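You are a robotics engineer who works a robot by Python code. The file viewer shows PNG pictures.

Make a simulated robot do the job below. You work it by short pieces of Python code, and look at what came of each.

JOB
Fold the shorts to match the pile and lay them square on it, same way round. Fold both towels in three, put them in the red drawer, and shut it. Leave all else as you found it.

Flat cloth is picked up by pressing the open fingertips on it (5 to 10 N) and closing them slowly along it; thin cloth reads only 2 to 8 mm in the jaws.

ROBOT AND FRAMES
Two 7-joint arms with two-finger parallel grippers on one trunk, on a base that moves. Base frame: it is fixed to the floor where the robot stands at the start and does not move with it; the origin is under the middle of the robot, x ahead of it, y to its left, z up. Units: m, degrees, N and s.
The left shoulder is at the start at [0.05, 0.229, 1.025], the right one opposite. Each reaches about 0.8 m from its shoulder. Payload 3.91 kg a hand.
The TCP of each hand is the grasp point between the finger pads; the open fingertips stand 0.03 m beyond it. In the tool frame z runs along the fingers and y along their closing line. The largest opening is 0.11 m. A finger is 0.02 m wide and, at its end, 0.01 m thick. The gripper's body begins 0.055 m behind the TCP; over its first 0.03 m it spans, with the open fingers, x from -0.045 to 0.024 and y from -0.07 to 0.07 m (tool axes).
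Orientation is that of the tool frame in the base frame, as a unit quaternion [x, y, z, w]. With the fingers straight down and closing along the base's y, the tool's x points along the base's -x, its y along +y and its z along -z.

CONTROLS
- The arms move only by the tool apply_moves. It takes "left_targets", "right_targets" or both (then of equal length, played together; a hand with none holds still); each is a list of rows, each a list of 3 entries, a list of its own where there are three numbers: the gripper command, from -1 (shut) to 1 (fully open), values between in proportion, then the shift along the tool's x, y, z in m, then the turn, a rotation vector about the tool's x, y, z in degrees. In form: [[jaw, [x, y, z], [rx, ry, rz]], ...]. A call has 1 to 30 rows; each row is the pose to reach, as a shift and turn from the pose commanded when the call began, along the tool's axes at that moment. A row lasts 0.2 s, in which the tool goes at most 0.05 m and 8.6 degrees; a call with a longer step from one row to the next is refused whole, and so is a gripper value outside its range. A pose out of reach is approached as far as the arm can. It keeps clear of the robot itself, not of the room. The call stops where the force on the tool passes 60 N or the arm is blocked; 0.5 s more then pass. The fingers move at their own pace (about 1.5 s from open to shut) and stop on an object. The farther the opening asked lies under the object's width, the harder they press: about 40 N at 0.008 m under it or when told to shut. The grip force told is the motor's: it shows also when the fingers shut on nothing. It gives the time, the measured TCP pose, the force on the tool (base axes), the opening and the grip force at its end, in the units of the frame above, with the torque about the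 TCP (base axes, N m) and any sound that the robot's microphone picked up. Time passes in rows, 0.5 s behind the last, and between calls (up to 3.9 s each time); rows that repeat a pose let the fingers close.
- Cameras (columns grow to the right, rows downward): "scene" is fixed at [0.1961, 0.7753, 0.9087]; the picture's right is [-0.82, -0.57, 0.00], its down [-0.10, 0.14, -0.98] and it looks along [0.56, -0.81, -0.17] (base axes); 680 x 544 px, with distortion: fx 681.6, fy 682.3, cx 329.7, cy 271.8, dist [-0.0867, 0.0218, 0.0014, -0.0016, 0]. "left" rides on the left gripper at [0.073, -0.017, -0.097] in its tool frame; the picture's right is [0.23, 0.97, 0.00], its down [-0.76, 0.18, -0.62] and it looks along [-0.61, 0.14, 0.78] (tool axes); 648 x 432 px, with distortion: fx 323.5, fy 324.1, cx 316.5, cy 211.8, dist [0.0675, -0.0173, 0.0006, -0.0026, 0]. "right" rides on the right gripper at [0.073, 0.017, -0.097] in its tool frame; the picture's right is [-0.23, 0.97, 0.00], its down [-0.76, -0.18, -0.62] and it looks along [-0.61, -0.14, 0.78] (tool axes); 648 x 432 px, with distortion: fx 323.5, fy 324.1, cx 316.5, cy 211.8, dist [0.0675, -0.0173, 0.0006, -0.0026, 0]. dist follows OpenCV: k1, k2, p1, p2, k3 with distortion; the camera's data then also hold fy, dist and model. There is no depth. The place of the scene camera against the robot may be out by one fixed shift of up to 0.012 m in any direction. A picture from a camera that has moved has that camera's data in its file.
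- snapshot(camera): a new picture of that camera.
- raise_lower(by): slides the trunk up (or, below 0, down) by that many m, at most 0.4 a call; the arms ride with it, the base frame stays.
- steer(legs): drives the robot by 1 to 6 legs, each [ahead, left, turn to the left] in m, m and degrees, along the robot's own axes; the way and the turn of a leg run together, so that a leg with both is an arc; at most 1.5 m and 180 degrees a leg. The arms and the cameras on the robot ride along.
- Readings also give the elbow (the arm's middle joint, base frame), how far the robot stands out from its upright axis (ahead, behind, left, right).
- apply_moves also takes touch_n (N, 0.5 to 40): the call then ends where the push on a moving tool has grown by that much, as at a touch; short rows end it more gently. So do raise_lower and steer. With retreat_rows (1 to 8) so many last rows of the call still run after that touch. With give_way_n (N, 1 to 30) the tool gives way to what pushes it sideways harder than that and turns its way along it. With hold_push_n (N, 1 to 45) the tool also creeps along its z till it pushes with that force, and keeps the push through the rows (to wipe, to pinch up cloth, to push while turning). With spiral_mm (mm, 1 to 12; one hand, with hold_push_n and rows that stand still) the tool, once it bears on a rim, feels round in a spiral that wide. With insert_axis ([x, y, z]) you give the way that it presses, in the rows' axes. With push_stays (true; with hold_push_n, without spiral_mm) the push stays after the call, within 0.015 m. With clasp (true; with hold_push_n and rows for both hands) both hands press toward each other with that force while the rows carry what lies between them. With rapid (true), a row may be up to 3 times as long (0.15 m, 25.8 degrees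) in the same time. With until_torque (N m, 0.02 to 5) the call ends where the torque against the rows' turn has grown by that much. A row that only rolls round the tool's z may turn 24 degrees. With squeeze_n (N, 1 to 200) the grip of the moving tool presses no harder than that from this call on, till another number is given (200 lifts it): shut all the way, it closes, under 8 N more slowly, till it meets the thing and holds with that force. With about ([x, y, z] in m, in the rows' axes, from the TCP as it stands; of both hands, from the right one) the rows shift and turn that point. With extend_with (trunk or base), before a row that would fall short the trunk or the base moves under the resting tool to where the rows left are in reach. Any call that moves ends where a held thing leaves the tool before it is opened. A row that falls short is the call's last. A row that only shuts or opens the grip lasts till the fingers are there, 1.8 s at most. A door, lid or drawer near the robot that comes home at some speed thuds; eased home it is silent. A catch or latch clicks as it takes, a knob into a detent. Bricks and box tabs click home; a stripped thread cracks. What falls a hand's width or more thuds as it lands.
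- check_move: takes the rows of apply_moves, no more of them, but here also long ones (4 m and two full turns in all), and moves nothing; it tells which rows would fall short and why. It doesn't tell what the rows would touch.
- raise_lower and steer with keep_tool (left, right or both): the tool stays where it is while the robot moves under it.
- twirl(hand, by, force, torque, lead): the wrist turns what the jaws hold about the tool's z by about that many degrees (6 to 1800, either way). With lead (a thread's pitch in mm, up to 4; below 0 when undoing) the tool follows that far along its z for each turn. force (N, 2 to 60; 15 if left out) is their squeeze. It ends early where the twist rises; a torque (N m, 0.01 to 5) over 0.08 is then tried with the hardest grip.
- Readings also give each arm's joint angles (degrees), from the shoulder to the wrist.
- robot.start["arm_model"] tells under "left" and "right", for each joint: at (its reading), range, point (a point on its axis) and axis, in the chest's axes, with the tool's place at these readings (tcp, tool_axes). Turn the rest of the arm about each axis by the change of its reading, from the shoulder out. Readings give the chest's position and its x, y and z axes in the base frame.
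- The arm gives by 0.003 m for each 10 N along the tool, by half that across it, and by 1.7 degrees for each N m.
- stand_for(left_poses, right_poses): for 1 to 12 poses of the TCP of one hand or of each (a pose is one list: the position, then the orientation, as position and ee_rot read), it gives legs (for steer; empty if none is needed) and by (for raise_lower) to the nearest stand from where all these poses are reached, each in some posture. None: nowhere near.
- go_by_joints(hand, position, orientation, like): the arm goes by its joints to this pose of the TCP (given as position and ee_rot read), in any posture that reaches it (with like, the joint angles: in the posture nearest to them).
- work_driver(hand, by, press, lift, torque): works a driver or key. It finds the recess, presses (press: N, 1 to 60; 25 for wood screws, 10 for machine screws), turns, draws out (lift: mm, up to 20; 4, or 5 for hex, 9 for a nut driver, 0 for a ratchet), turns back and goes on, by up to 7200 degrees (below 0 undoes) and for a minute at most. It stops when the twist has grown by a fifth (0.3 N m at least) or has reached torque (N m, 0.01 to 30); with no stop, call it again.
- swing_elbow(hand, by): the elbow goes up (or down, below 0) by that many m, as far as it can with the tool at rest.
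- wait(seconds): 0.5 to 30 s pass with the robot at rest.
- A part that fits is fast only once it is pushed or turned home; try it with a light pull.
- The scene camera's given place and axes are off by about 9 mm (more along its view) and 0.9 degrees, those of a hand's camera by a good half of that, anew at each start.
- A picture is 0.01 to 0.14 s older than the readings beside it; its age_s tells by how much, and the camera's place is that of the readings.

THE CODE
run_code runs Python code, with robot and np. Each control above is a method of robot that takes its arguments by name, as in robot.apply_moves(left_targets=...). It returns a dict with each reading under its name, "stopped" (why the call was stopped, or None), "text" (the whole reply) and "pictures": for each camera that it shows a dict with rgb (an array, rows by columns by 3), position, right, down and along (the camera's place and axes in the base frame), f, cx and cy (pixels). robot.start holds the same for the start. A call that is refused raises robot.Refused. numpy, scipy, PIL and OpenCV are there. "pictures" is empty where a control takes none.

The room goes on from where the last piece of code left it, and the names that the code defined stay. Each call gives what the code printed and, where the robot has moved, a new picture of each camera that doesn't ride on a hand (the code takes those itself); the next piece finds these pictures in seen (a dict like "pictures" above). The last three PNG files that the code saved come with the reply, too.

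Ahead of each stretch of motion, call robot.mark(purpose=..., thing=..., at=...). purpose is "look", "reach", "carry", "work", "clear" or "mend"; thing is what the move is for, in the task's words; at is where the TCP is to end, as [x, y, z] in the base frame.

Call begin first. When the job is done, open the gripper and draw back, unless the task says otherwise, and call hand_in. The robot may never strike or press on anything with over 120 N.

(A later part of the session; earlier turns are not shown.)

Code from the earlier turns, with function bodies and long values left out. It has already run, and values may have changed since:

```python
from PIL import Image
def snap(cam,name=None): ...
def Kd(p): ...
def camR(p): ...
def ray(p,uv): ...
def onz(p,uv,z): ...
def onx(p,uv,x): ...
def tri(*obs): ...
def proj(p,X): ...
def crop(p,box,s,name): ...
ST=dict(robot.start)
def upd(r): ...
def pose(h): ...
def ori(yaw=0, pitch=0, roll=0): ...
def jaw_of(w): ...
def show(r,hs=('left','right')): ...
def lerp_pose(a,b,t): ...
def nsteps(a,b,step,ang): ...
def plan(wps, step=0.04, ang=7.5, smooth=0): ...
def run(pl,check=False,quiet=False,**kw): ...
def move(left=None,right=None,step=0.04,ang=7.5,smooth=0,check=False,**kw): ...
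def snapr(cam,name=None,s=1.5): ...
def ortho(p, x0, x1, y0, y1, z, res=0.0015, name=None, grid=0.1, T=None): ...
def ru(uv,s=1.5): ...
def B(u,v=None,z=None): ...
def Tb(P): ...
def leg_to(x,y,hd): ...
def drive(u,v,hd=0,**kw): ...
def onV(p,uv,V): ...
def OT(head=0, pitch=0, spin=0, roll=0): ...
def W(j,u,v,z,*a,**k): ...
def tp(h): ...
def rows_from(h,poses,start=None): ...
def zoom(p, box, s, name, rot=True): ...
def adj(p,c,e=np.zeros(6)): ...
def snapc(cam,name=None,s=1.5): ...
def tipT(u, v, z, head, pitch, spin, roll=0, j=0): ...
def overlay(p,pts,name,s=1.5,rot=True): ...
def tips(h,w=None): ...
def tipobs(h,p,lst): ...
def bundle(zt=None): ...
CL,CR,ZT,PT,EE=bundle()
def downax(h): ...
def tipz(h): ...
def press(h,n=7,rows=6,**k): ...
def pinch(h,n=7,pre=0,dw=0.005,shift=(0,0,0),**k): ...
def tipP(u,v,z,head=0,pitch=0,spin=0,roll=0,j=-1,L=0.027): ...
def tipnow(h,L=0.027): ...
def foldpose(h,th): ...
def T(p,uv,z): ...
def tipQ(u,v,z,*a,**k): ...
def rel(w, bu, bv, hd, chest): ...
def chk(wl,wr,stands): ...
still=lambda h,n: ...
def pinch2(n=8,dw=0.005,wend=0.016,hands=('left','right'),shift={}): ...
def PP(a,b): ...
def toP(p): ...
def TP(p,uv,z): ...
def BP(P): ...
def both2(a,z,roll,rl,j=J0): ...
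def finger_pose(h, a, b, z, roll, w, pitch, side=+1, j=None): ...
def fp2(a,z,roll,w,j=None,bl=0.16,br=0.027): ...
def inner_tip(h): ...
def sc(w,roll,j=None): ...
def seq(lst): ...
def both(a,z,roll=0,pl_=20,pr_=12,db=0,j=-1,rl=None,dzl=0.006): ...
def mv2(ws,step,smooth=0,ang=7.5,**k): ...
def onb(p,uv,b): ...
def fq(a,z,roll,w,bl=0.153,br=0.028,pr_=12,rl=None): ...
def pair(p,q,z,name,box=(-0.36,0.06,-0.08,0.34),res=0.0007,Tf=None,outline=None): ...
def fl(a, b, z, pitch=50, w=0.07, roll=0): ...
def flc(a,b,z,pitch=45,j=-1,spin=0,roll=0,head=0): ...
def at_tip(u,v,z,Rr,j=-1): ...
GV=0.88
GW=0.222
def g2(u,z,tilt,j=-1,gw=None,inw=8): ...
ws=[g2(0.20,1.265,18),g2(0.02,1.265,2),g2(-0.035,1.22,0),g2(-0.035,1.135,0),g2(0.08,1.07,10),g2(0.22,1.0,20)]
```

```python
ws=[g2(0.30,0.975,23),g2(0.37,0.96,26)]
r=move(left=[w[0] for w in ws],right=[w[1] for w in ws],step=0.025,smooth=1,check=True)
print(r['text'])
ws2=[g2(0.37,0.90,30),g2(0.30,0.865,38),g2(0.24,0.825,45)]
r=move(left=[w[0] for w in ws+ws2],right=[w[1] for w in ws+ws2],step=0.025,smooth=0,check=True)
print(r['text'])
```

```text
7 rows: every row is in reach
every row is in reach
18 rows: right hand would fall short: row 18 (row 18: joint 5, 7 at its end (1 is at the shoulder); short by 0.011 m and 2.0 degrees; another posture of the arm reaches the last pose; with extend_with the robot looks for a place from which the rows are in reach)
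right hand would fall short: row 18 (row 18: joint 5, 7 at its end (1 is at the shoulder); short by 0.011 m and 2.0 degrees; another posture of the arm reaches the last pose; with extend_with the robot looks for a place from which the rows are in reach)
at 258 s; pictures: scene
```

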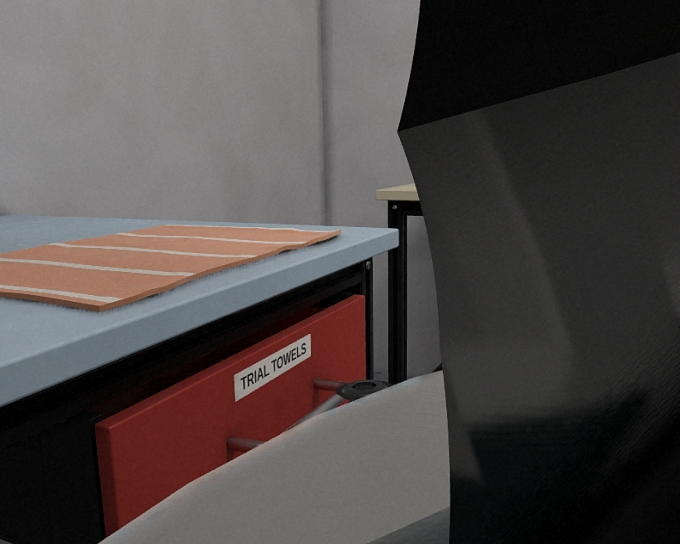

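```python
r=move(left=[w[0] for w in ws],right=[w[1] for w in ws],step=0.025,smooth=1)
print(tipnow('left'),tipnow('right'))
pl=snapc('left','l0');pr=snapc('right','r0')
a=ortho(pl,-0.05,0.5,0.65,1.1,ZT+0.004,0.001,name='ol',grid=0.05,T=lambda P:np.array([B(*q) for q in P]) if False else B(P[:,0],P[:,1],P[:,2]).T) if False else None
```

```text
t 259.6 stopped: None
left [0.8335 1.0061 0.9869] ypr [-85.1   8.8  26.6] F [-0.4, 0.2, -0.8] open 0.0029 grip 39.6 elb [0.4749, 1.1529, 1.1629] q [89.4, 11.0, -91.4, 57.6, 81.2, -61.9, -51.4]
right [0.8713 0.7815 0.9874] ypr [ 99.4   0.2 -26. ] F [-0.1, -0.3, 0.1] open 0.0034 grip 40.0 elb [0.6229, 0.535, 1.252] q [110.2, 29.2, -124.9, 79.5, -90.6, 54.7, 150.0]
base [0.2131, 0.7912, 17.3] chest [0.2132, 0.7903, 1.1666]
  > left joints allow a turn about the tool's z of: [120.0, -220.0]
  > right joints allow a turn about the tool's z of: [20.0, -320.0]
  > stops so far: 2
[0.368 0.992 0.963] [0.3691 0.769  0.9631]
at 260 s; pictures: scene, l0.png, r0.png
```

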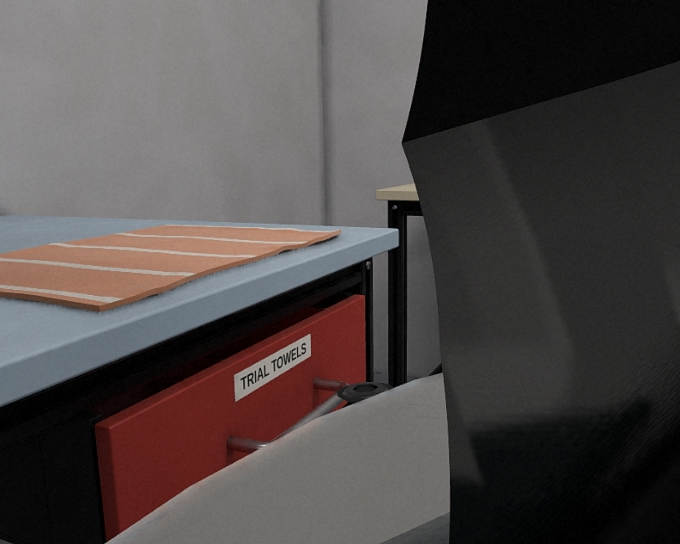

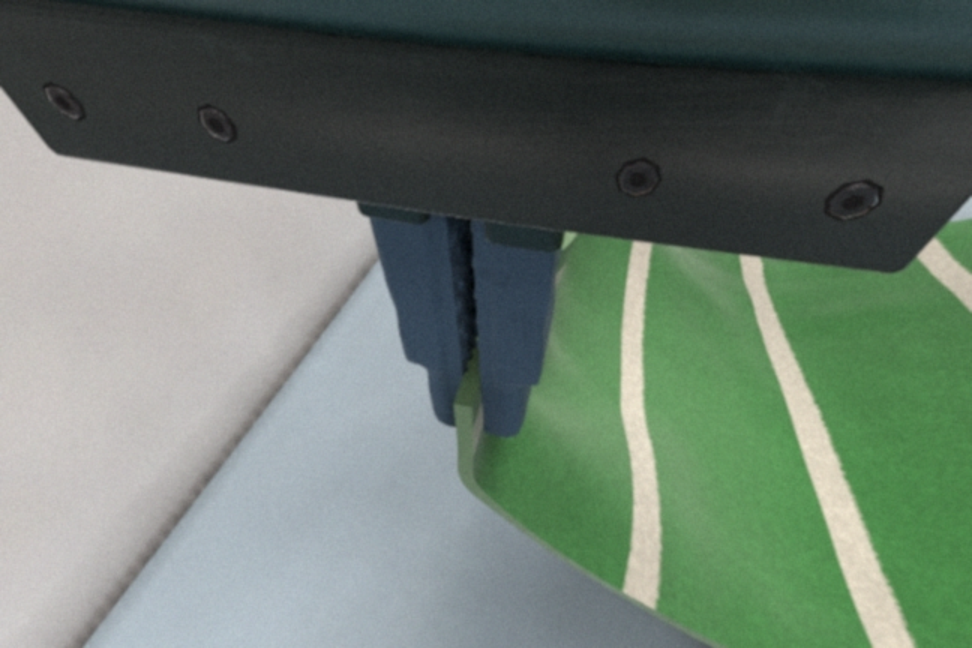

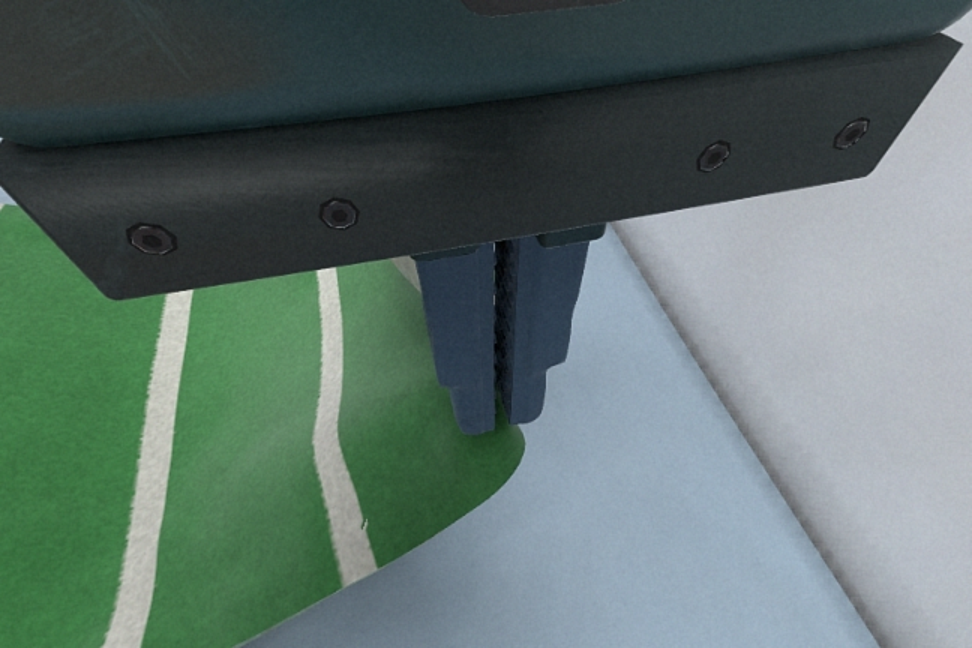

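```python
a=ortho(pl,-0.05,0.5,0.65,1.1,ZT+0.004,0.0008,name='ol',grid=0.05,T=B)
b=ortho(pr,-0.05,0.5,0.65,1.1,ZT+0.004,0.0008,name='or',grid=0.05,T=B)
im=Image.new('RGB',(a.shape[1]*2+10,a.shape[0]));im.paste(Image.open('ol.png'),(0,0));im.paste(Image.open('or.png'),(a.shape[1]+10,0));im.save('both.png')
import os;os.remove('ol.png');os.remove('or.png')
```

```text
at 260 s; pictures: both.png
```

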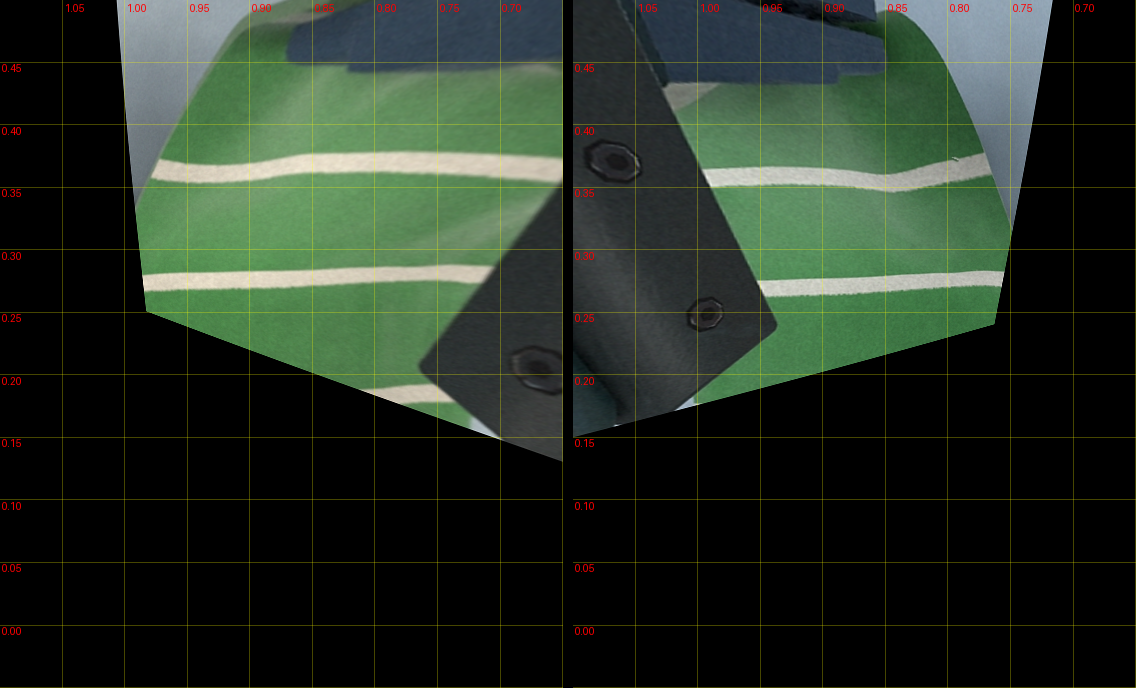

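```python
def g3(u,z,tilt,dv=0,j=-1,du=0.004):
    return tipQ(u-du,GV+GW/2+dv,z,0,tilt,-90,-10,j=j),tipQ(u+du,GV-GW/2+dv,z,0,tilt,-270,0,j=j)
robot.mark(purpose='work',thing='green towel: fold the first third',at=[float(x) for x in B(0.265,GV,0.83)])
ws=[g3(0.368,0.915,30),g3(0.32,0.875,35,-0.002),g3(0.285,0.845,38,-0.004)]
wend=[g3(0.255,0.825,40,-0.005)]
r=move(left=[w[0] for w in ws+wend],right=[w[1] for w in ws+wend],step=0.02,smooth=0,check=True)
if 'every row' in r['text']:
    r=move(left=[w[0] for w in ws],right=[w[1] for w in ws],step=0.02,smooth=0)
    pl=snapc('left','l0');pr=snapc('right','r0')
```

```text
12 rows: every row is in reach
t 262.5 stopped: None
left [0.742  0.9864 0.8687] ypr [-86.6   8.   38. ] F [0.1, 0.1, -0.7] open 0.0029 grip 40.3 elb [0.4321, 1.2128, 1.109] q [79.5, 24.2, -103.1, 90.8, 44.0, -49.4, -14.0]
right [0.7867 0.7636 0.8687] ypr [ 99.2  -0.1 -37.9] F [0.0, -0.3, 0.3] open 0.0031 grip 40.3 elb [0.602, 0.4612, 1.0861] q [70.6, 44.1, -92.7, 104.5, -146.4, 69.0, 172.1]
base [0.2131, 0.7912, 17.3] chest [0.2133, 0.7903, 1.1661]
  > left joints allow a turn about the tool's z of: [200.0, -250.0]
  > right joints allow a turn about the tool's z of: [30.0, -360.0]
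  > stops so far: 2
at 263 s; pictures: scene, l0.png, r0.png
```

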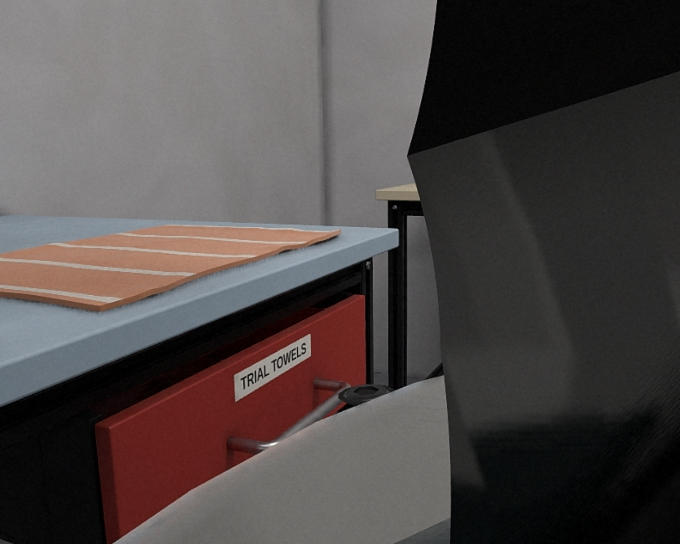

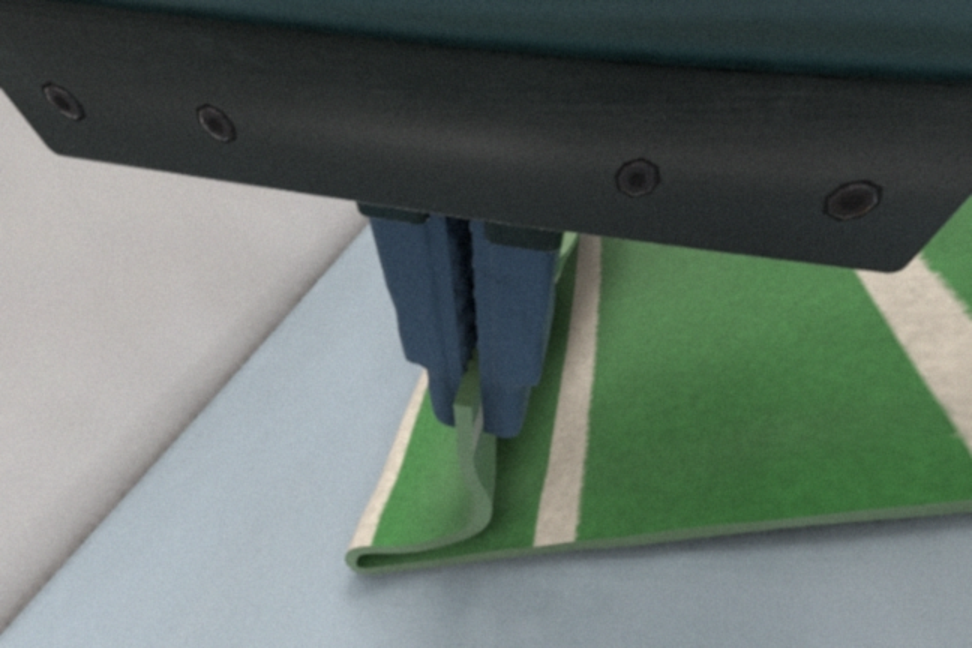

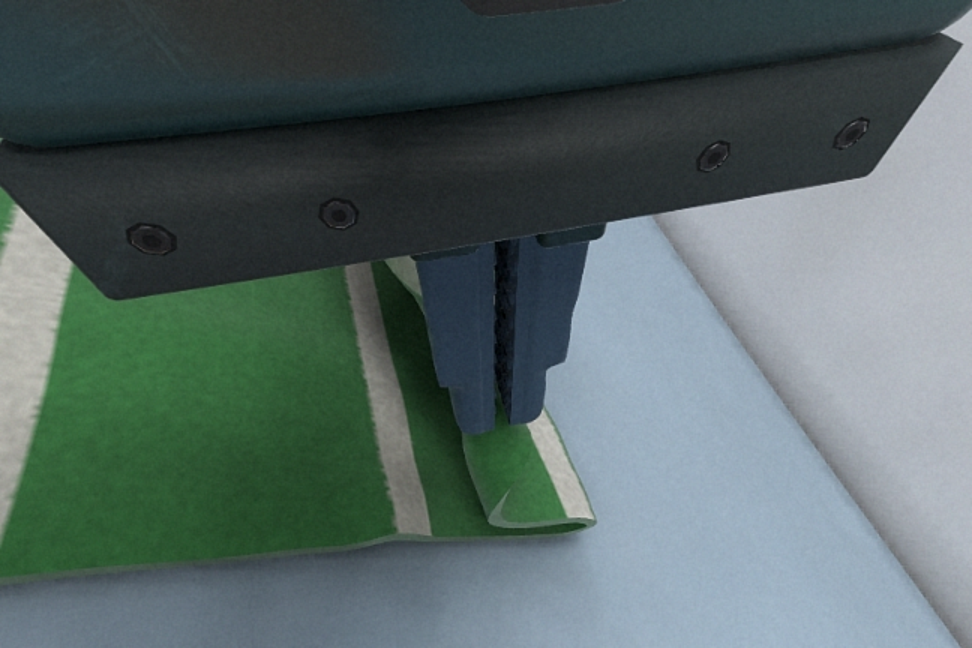

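```python
for nm,p,pts in (('L',pl,{'fold':((347,560),0.006),'s3 far':((535,546),0.004),'s3 near':((577,542),0.004),'flap low':((485,530),0.010),'s4':((972,455),0.004)}),('R',pr,{'fold':((596,522),0.006),'s3 far':((431,535),0.004),'s3 near':((398,533),0.004),'flap low':((490,520),0.010),'s4':((2,545),0.004)})):
    for k,(uv,h) in pts.items(): print(nm,k,np.round(T(p,uv,ZT+h),4))
pair(pl,pr,ZT+0.005,'both',box=(0.1,0.45,0.68,1.08),res=0.0007,Tf=B)
```

```text
L fold [0.3754 1.0042 0.8043]
L s3 far [0.2865 1.0064 0.8023]
L s3 near [0.272  1.0065 0.8023]
L flap low [0.3025 1.0028 0.8083]
L s4 [0.1834 0.9957 0.8023]
R fold [0.3707 0.7449 0.8043]
R s3 far [0.2889 0.7414 0.8023]
R s3 near [0.2771 0.7422 0.8023]
R flap low [0.3095 0.7437 0.8083]
R s4 [0.1906 0.7424 0.8023]
at 263 s; pictures: both.png
```

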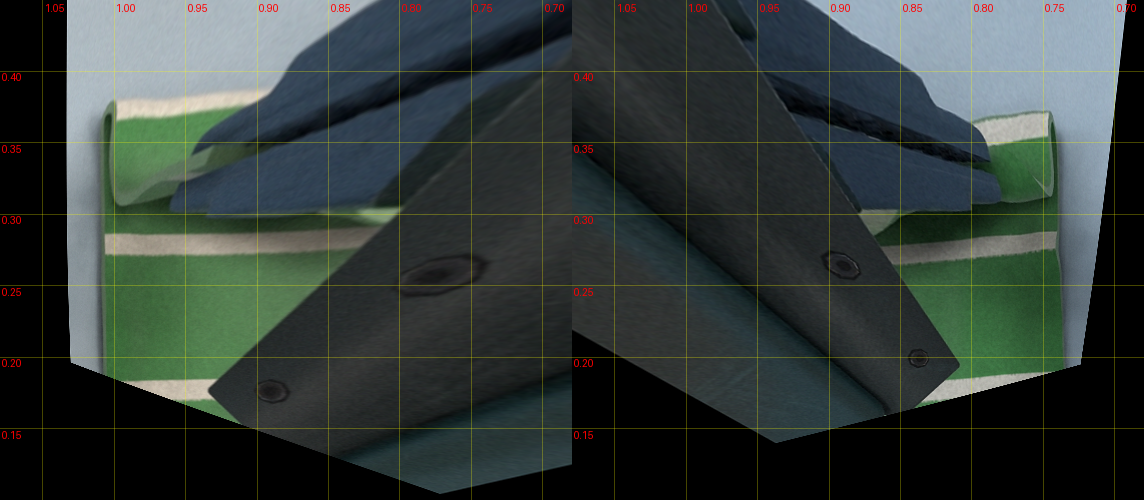

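```python
ws=[g3(0.262,0.83,40,-0.004,du=0.003),g3(0.248,0.821,42,-0.005,du=0.003)]
r=mv2(ws,0.015,0)
pl=snapc('left','l0');pr=snapc('right','r0')
pair(pl,pr,ZT+0.005,'both',box=(0.1,0.45,0.68,1.08),res=0.0007,Tf=B)
```

```text
4 rows: every row is in reach
t 263.8 stopped: None
left [0.7054 0.98   0.843 ] ypr [-87.5   7.5  42.5] F [0.2, 0.4, -0.8] open 0.0029 grip 40.4 elb [0.4141, 1.2249, 1.082] q [73.7, 27.6, -103.9, 99.0, 27.5, -51.8, -3.9]
right [0.7478 0.7558 0.8429] ypr [ 99.1  -0.1 -42.4] F [0.1, -0.3, 0.2] open 0.0031 grip 39.9 elb [0.5679, 0.4432, 1.029] q [52.8, 45.6, -80.6, 111.7, -162.8, 74.3, 172.6]
base [0.2131, 0.7912, 17.3] chest [0.2133, 0.7903, 1.1661]
  > left joints allow a turn about the tool's z of: [210.0, -250.0]
  > right joints allow a turn about the tool's z of: [0.0, -360.0]
  > stops so far: 2
at 264 s; pictures: scene, l0.png, r0.png, both.png
```

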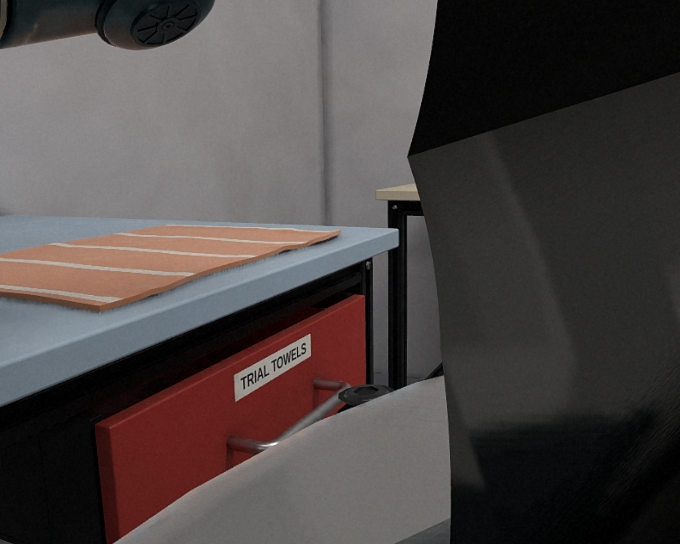

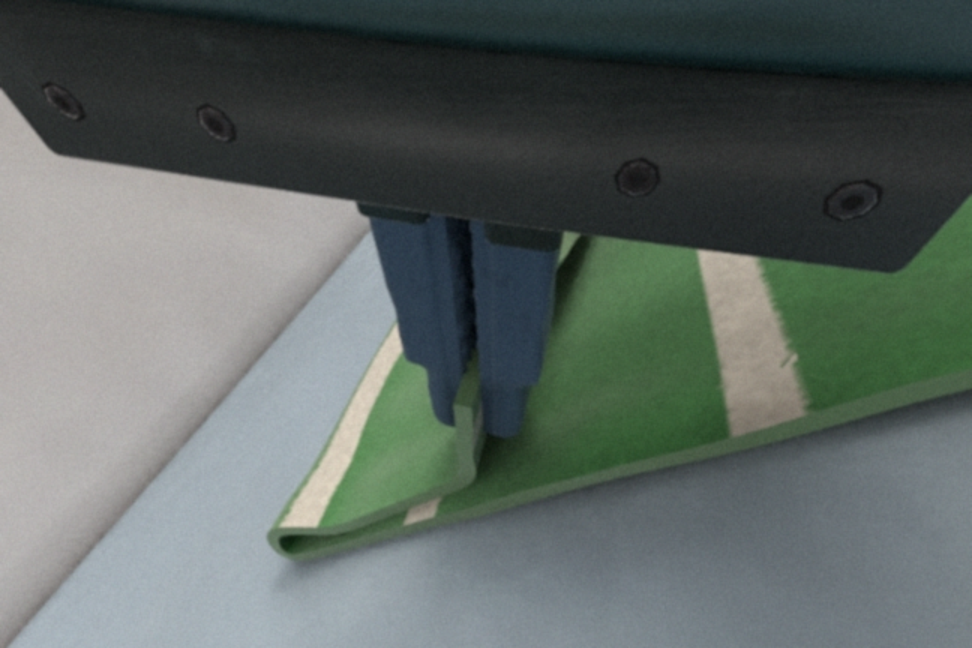

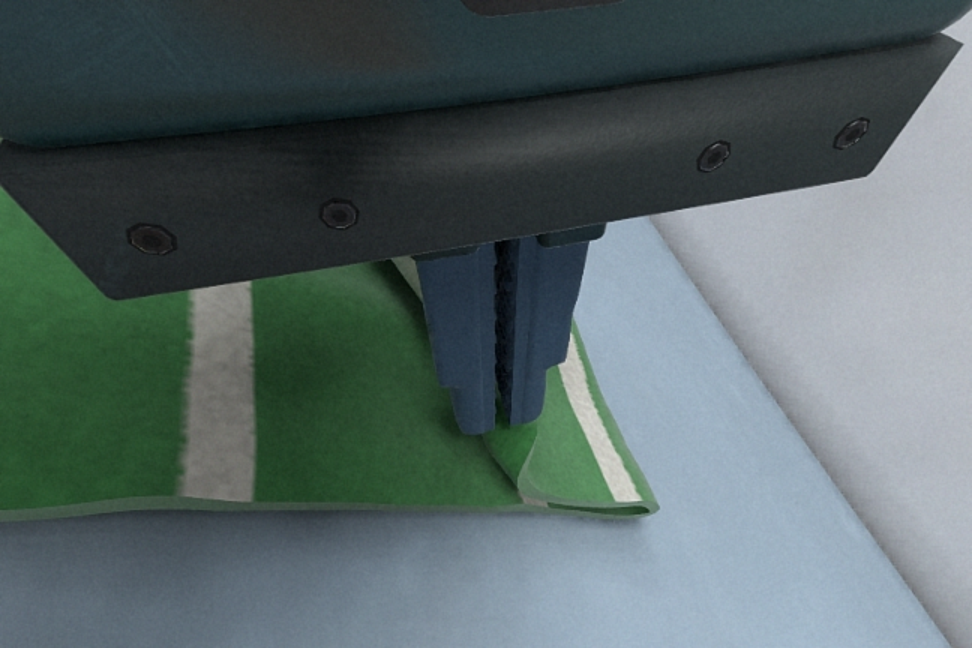

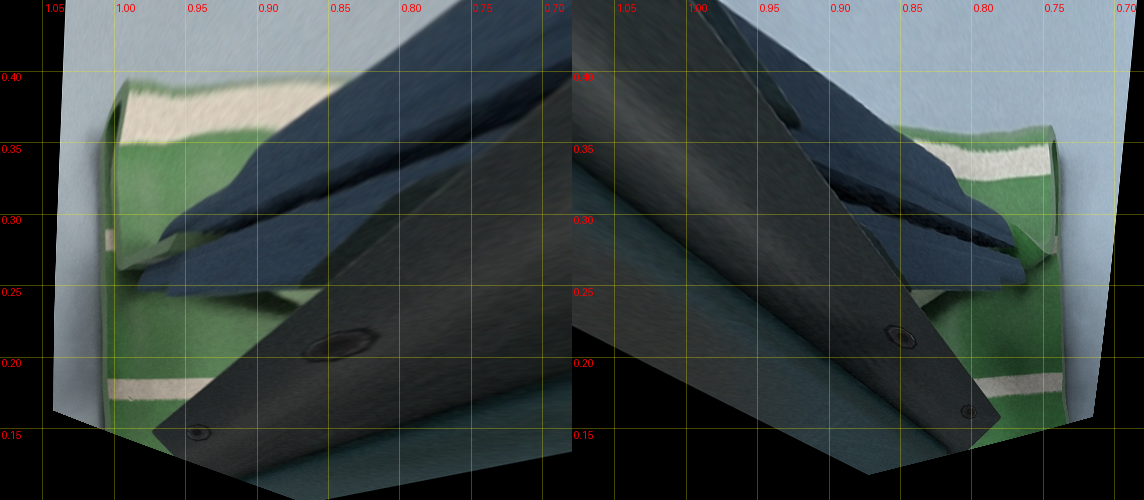

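```python
j2=jaw_of(0.02);j4=jaw_of(0.042)
def g4(ul,ur,z,tilt,j,vl=None,vr=None,rl=-10):
    return tipQ(ul,vl or GV+GW/2-0.005,z,0,tilt,-90,rl,j=j),tipQ(ur,vr or GV-GW/2-0.005,z,0,tilt,-270,0,j=j)
r=mv2([g4(0.234,0.249,0.821,42,-1)],0.012)
robot.mark(purpose='clear',thing='green towel',at=[float(x) for x in B(0.2,GV,0.86)])
wa=g4(0.234,0.249,0.823,42,j2)
r=run({'left':[wa[0]]*3,'right':[wa[1]]*3})
ws=[g4(0.212,0.227,0.834,42,j2),g4(0.18,0.19,0.865,32,j4),g4(0.11,0.11,0.90,8,j4,0.985,0.75,-5)]
robot.mark(purpose='reach',thing='green towel: near corners',at=[float(x) for x in B(0.11,GV,0.93)])
r=mv2(ws,0.02,1)
pl=snapc('left','l0');pr=snapc('right','r0')
pair(pl,pr,ZT+0.005,'both',box=(0.0,0.45,0.68,1.08),res=0.0007,Tf=B)
```

```text
1 rows: every row is in reach
t 264.4 stopped: None
left [0.6947 0.9777 0.8432] ypr [-87.7   7.2  42.9] F [0.1, 0.2, -0.7] open 0.0029 grip 40.2 elb [0.4098, 1.228, 1.0799] q [73.1, 28.4, -103.9, 101.5, 25.6, -53.5, -2.6]
right [0.7449 0.7565 0.8431] ypr [ 99.6  -0.4 -41.9] F [0.4, -0.2, 0.4] open 0.0031 grip 40.2 elb [0.568, 0.443, 1.0299] q [52.9, 45.7, -80.7, 112.1, -162.2, 74.5, 172.1]
base [0.2131, 0.7912, 17.3] chest [0.2131, 0.7903, 1.1661]
  > left joints allow a turn about the tool's z of: [220.0, -250.0]
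  > right joints allow a turn about the tool's z of: [0.0, -360.0]
  > stops so far: 2
t 265.0 stopped: None
left [0.6941 0.9778 0.8447] ypr [-87.6   7.5  42.4] F [0.0, 0.1, -0.6] open 0.02 grip 0.1 elb [0.41, 1.229, 1.081] q [73.4, 28.6, -103.8, 101.7, 26.5, -53.5, -2.9]
right [0.7452 0.7557 0.8456] ypr [ 99.2   0.3 -42.1] F [0.0, -0.4, 0.1] open 0.0203 grip 0.0 elb [0.568, 0.442, 1.03] q [52.8, 46.0, -80.3, 112.5, -162.2, 74.5, 172.7]
base [0.2131, 0.7912, 17.3] chest [0.2133, 0.7903, 1.1661]
  > left joints allow a turn about the tool's z of: [220.0, -250.0]
  > right joints allow a turn about the tool's z of: [0.0, -360.0]
  > stops so far: 2
9 rows: every row is in reach
t 267.9 stopped: None
left [0.5886 0.956  0.9302] ypr [-81.3   4.8   7.9] F [-0.1, 0.4, -0.4] open 0.0429 grip 0.0 elb [0.4221, 1.2319, 1.153] q [87.9, 28.6, -96.7, 111.8, 78.8, -77.0, -13.5]
right [0.6275 0.7228 0.9293] ypr [99.4  0.  -7.8] F [-0.1, -0.1, 0.2] open 0.0403 grip 0.0 elb [0.5741, 0.423, 1.0671] q [59.8, 50.8, -66.3, 127.3, -113.0, 99.1, 167.7]
base [0.2131, 0.7912, 17.3] chest [0.2133, 0.7903, 1.166]
  > left joints allow a turn about the tool's z of: [160.0, -190.0]
  > right joints allow a turn about the tool's z of: [10.0, -340.0]
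  > stops so far: 2
at 268 s; pictures: scene, l0.png, r0.png, both.png
```

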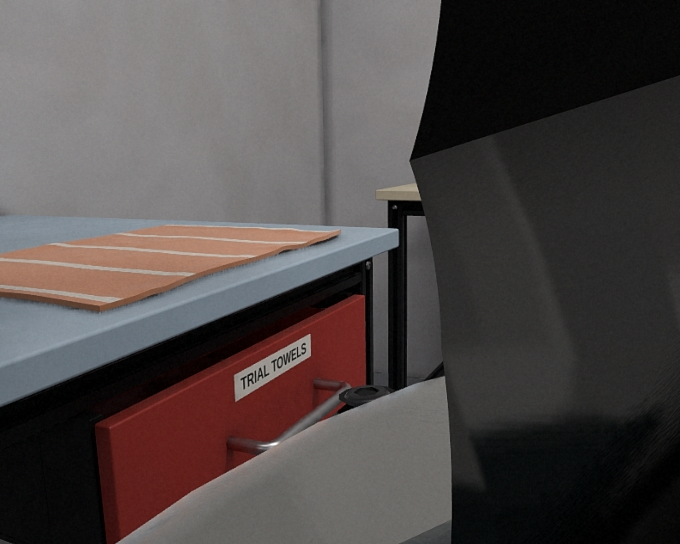

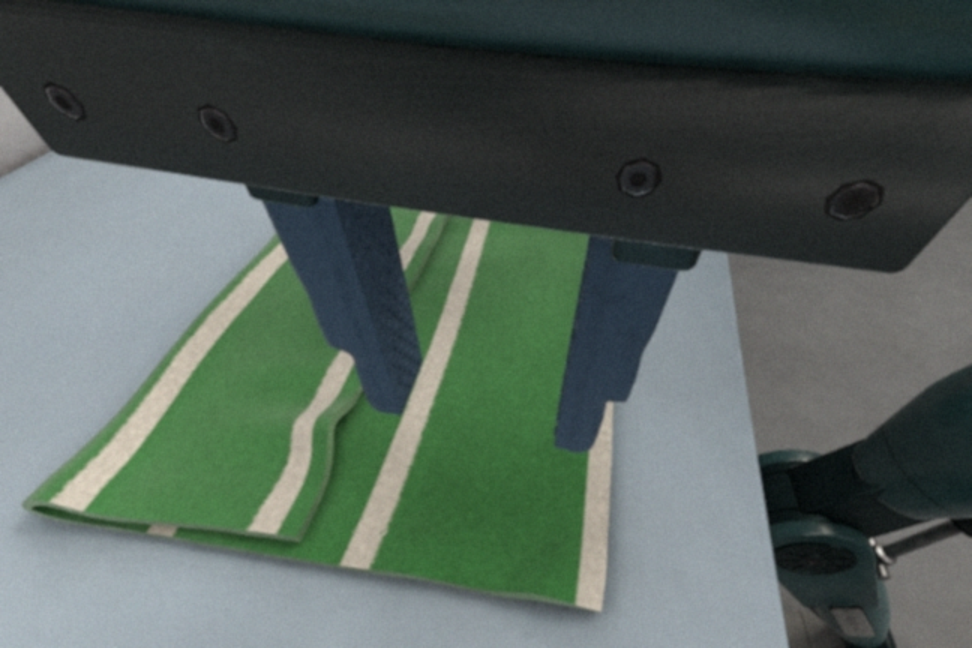

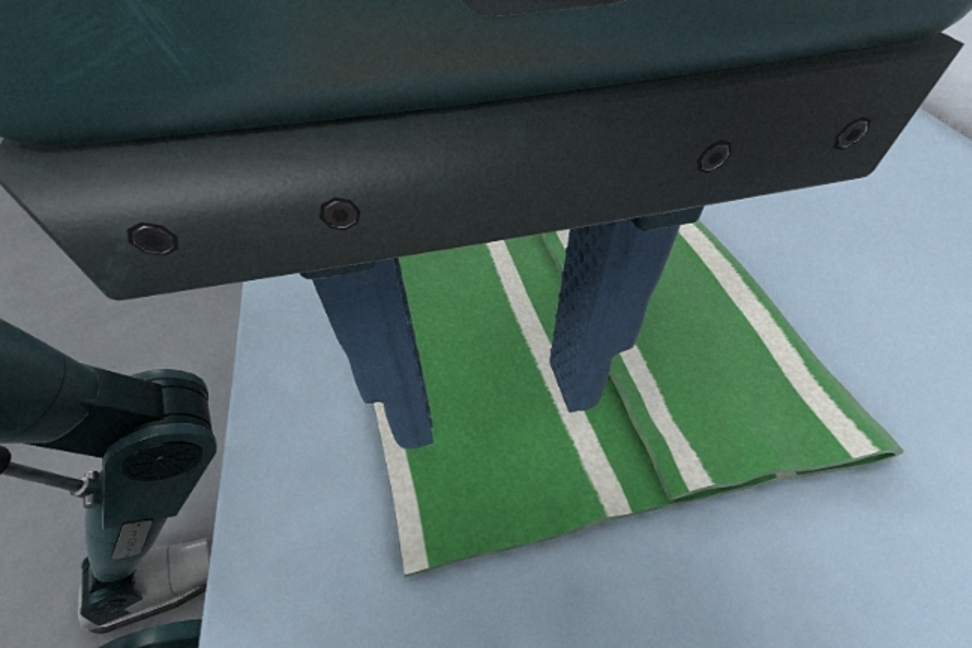

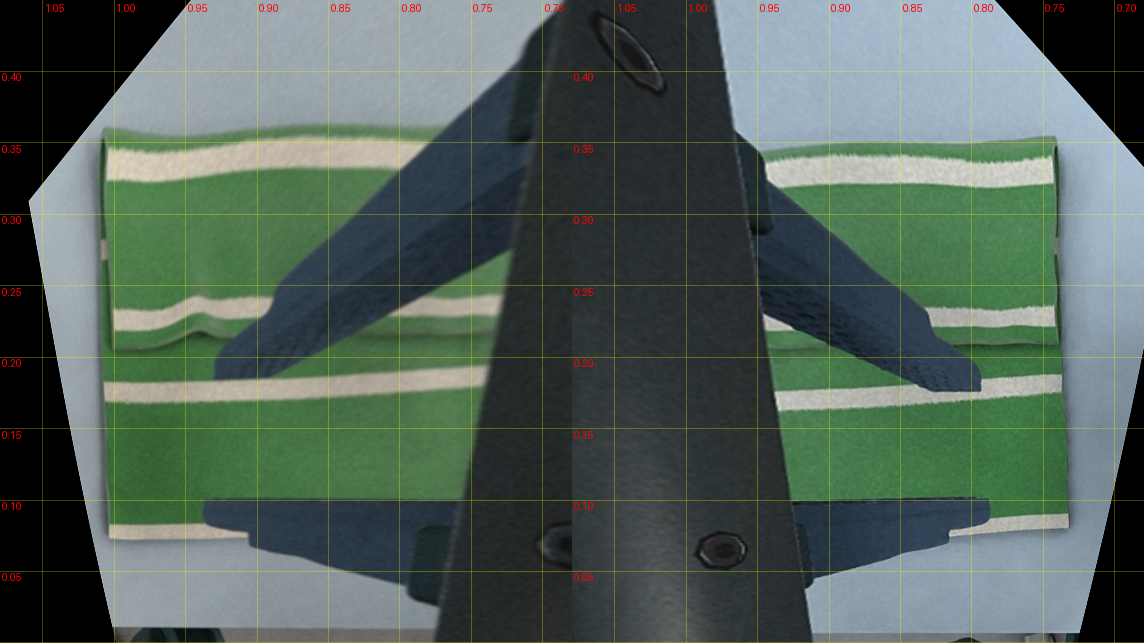

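```python
def g5(ul,ur,z,tilt,j=-1,vl=0.985,vr=0.752,rl=0,rr=0):
    return tipQ(ul,vl,z,0,tilt,-90,rl,j=j),tipQ(ur,vr,z,0,tilt,-270,rr,j=j)
W=[g5(0.10,0.108,0.80,0),g5(0.20,0.205,0.905,-8,vl=0.987,vr=0.756),g5(0.31,0.31,0.83,-25,vl=0.988,vr=0.76),g5(0.335,0.335,0.85,-22,vl=0.988,vr=0.76)]
chk([w[0] for w in W],[w[1] for w in W],[(-0.19,0.87,0,1.166),(-0.19,0.87,0,1.10),(-0.2,0.87,-5,1.12),(-0.19,0.80,0,1.12),(-0.19,0.94,0,1.12)])
```

```text
every row is in reach
at 268 s; pictures: scene
```

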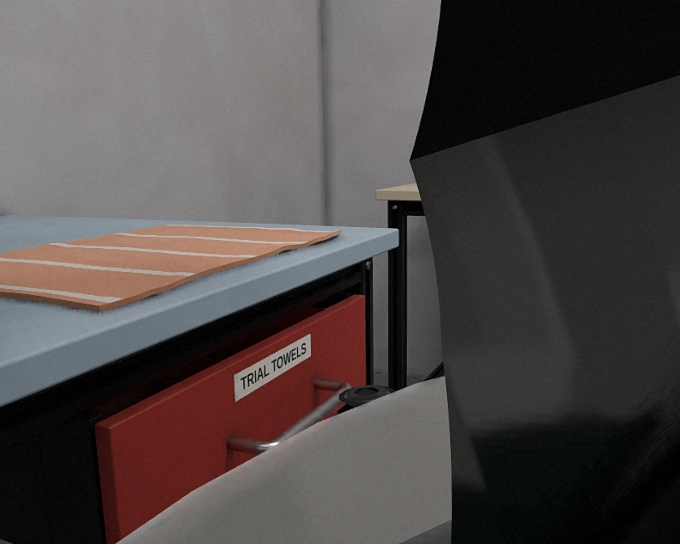

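```python
for s in [(-0.19,0.87,0,1.166),(-0.21,0.87,0,1.166),(-0.21,0.87,3,1.166),(-0.21,0.87,0,1.12),(-0.23,0.87,0,1.12)]:
    print(s,end=' ');chk([w[0] for w in W],[w[1] for w in W],[s]*len(W))
```

```text
(-0.19, 0.87, 0, 1.166) every row is in reach
(-0.21, 0.87, 0, 1.166) every row is in reach
(-0.21, 0.87, 3, 1.166) every row is in reach
(-0.21, 0.87, 0, 1.12) every row is in reach
(-0.23, 0.87, 0, 1.12) every row is in reach
at 268 s; pictures: scene
```

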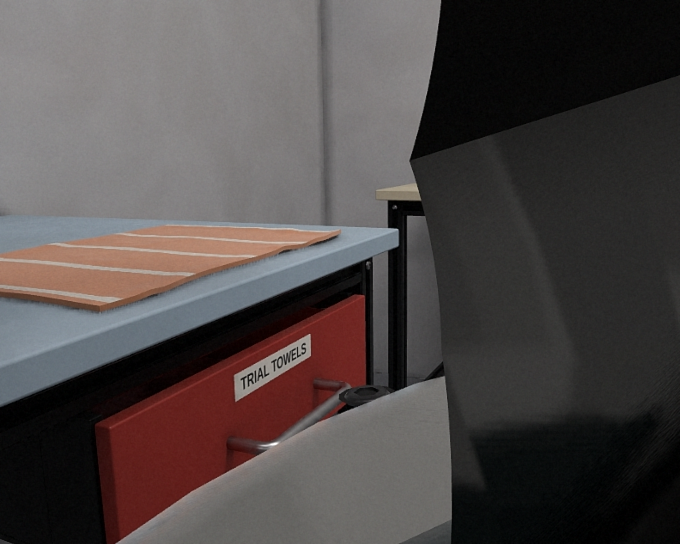

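```python
robot.mark(purpose='reach',thing='green towel: near corners',at=[float(x) for x in B(0.10,GV,0.83)])
drive(-0.21,0.885,2,keep_tool='both')
j4=jaw_of(0.04)
r=mv2([g5(0.10,0.107,0.822,0,j=j4)],0.025)
pl=snapc('left','l0');pr=snapc('right','r0')
pair(pl,pr,ZT+0.004,'both',box=(0.0,0.3,0.68,1.08),res=0.0007,Tf=B)
print(tips('left'),tips('right'))
```

```text
t 270.5 stopped: None
left [0.589  0.956  0.9297] ypr [-81.3   4.9   7.8] F [-0.1, 0.3, -0.4] open 0.0429 grip 0.0 elb [0.5099, 1.263, 1.15] q [87.1, 38.8, -98.2, 133.7, 73.3, -79.9, 4.2]
right [0.628  0.7222 0.9295] ypr [99.1  0.  -7.8] F [0.0, -0.7, 0.4] open 0.0403 grip 0.0 elb [0.609, 0.4382, 1.008] q [47.4, 41.1, -57.9, 138.1, -119.4, 112.0, 172.7]
base [0.2938, 0.8015, 11.3] chest [0.293, 0.8031, 1.1656]
  > stops so far: 2
base in table frame [-0.2094  0.8819  0.    ]
4 rows: every row is in reach
t 271.9 stopped: None
left [0.582  0.9527 0.8518] ypr [-80.9   0.1   0.2] F [-0.1, 0.1, -0.2] open 0.0398 grip 0.0 elb [0.5248, 1.2412, 1.108] q [78.7, 33.4, -104.5, 124.1, 70.0, -78.5, 1.7]
right [0.6273 0.7246 0.8522] ypr [99.2  0.2 -0. ] F [-0.5, -0.4, 0.6] open 0.0403 grip 0.1 elb [0.585, 0.4321, 0.9841] q [39.9, 41.5, -63.0, 128.3, -124.4, 103.1, 165.8]
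base [0.2939, 0.8015, 11.3] chest [0.2929, 0.8031, 1.1656]
  > left joints allow a turn about the tool's z of: [180.0, -190.0]
  > right joints allow a turn about the tool's z of: [10.0, -350.0]
  > stops so far: 2
[array([0.5641, 0.9397, 0.8217]), array([0.6034, 0.9459, 0.8219]), array([0.5609, 0.9594, 0.8217]), array([0.6002, 0.9657, 0.8219])] [array([0.6456, 0.7378, 0.8222]), array([0.6058, 0.7313, 0.8222]), array([0.6488, 0.718 , 0.8222]), array([0.609 , 0.7116, 0.8222])]
at 272 s; pictures: scene, l0.png, r0.png, both.png
```

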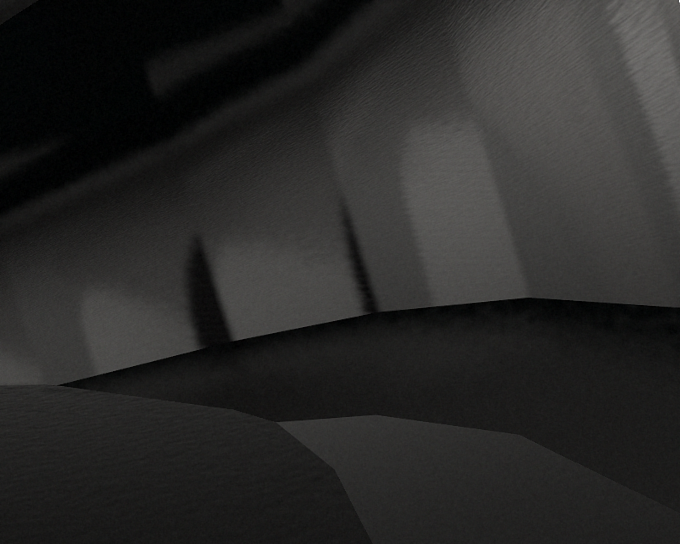

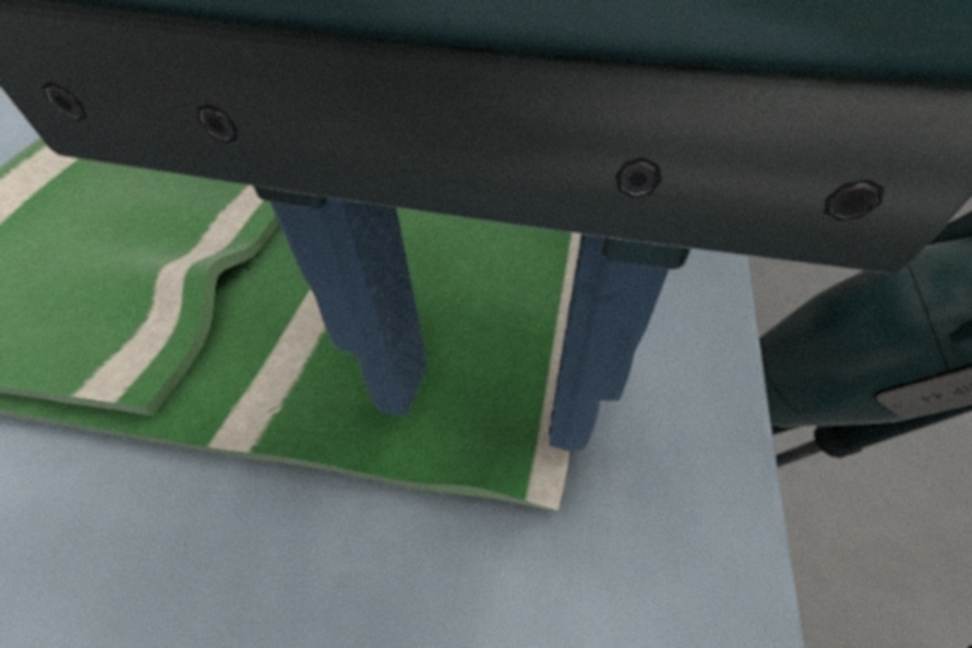

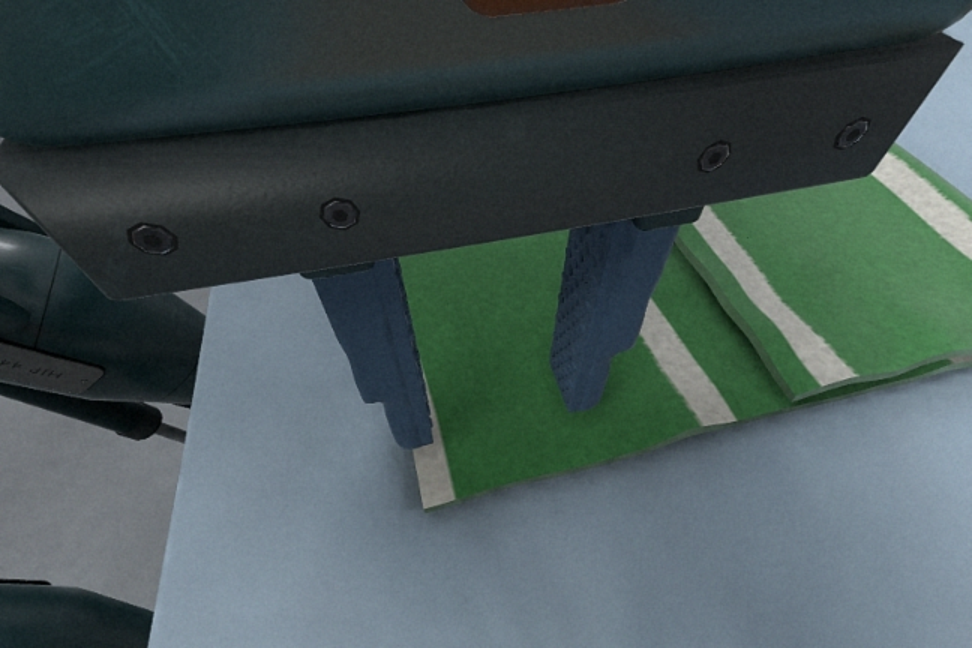

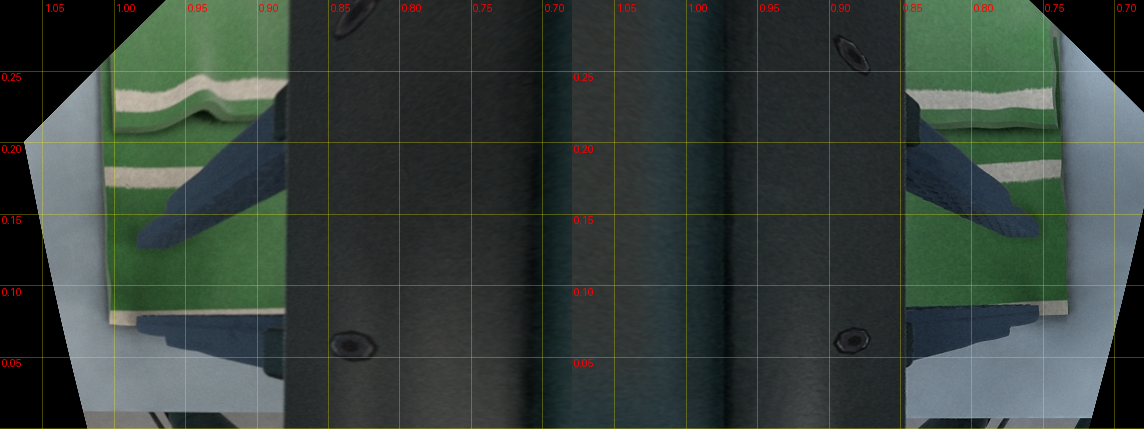

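```python
r=mv2([g5(0.101,0.108,0.806,0,j=j4,vl=0.987,vr=0.750)],0.02)
robot.mark(purpose='work',thing='green towel: pinch the near corners',at=[float(x) for x in B(0.11,GV,0.83)])
r=upd(robot.apply_moves(left_targets=still('left',4),right_targets=still('right',4),hold_push_n=7));show(r)
print(tipz('left'),tipz('right'))
r=pinch2(7,shift={'left':(0.012,0,0),'right':(0.012,0,0)})
pl=snapc('left','l0');pr=snapc('right','r0')
```

```text
1 rows: every row is in reach
t 273.2 stopped: None
left [0.5836 0.9558 0.8369] ypr [-80.3  -0.1  -0.4] F [-0.5, 0.0, 0.6] open 0.0398 grip 0.0 elb [0.523, 1.24, 1.1001] q [77.2, 33.4, -105.5, 122.2, 68.9, -77.4, 0.9]
right [0.6278 0.7225 0.8366] ypr [99.2  0.2 -0.1] F [0.0, -0.4, 0.3] open 0.0403 grip 0.1 elb [0.5799, 0.429, 0.9811] q [38.4, 42.1, -64.0, 127.0, -126.6, 100.8, 164.6]
base [0.2939, 0.8015, 11.3] chest [0.2929, 0.8031, 1.1656]
  > left joints allow a turn about the tool's z of: [180.0, -190.0]
  > right joints allow a turn about the tool's z of: [20.0, -350.0]
  > stops so far: 2
t 274.2 stopped: None
left [0.5838 0.9557 0.8357] ypr [-80.3  -0.1  -0.2] F [-1.1, 0.9, 6.9] open 0.0398 grip 0.1 elb [0.523, 1.24, 1.1001] q [76.9, 33.4, -105.6, 122.1, 68.4, -77.2, 0.9]
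right [0.6276 0.7226 0.8322] ypr [99.2  0.1 -0.2] F [-0.6, -0.7, 7.0] open 0.0403 grip 0.3 elb [0.5781, 0.4278, 0.98] q [37.9, 42.1, -64.3, 126.5, -127.4, 100.1, 164.3]
base [0.2939, 0.8015, 11.3] chest [0.2925, 0.8028, 1.1657]
  > left joints allow a turn about the tool's z of: [180.0, -200.0]
  > right joints allow a turn about the tool's z of: [20.0, -360.0]
  > stops so far: 2
0.8056008636366364 0.8021128988247589
t 276.2 stopped: None
left [0.5944 0.957  0.8355] ypr [-80.5  -0.1  -0.1] F [-1.8, 0.0, 7.3] open 0.0039 grip 40.0 elb [0.524, 1.239, 1.1] q [77.2, 33.1, -105.1, 120.1, 69.4, -76.9, -1.0]
right [0.6394 0.7246 0.832 ] ypr [99.5  0.2 -0.1] F [-1.9, 0.1, 6.4] open 0.0044 grip 24.6 elb [0.5821, 0.432, 0.9808] q [38.9, 41.4, -63.8, 124.2, -126.6, 99.9, 162.4]
base [0.2939, 0.8015, 11.3] chest [0.2923, 0.8029, 1.1655]
  > left joints allow a turn about the tool's z of: [180.0, -200.0]
  > right joints allow a turn about the tool's z of: [20.0, -350.0]
  > stops so far: 2
left [0.1123 0.9869 0.8055] 0.8054822714875446
right [0.1193 0.7503 0.802 ] 0.8019553052056548
at 276 s; pictures: scene, l0.png, r0.png
```

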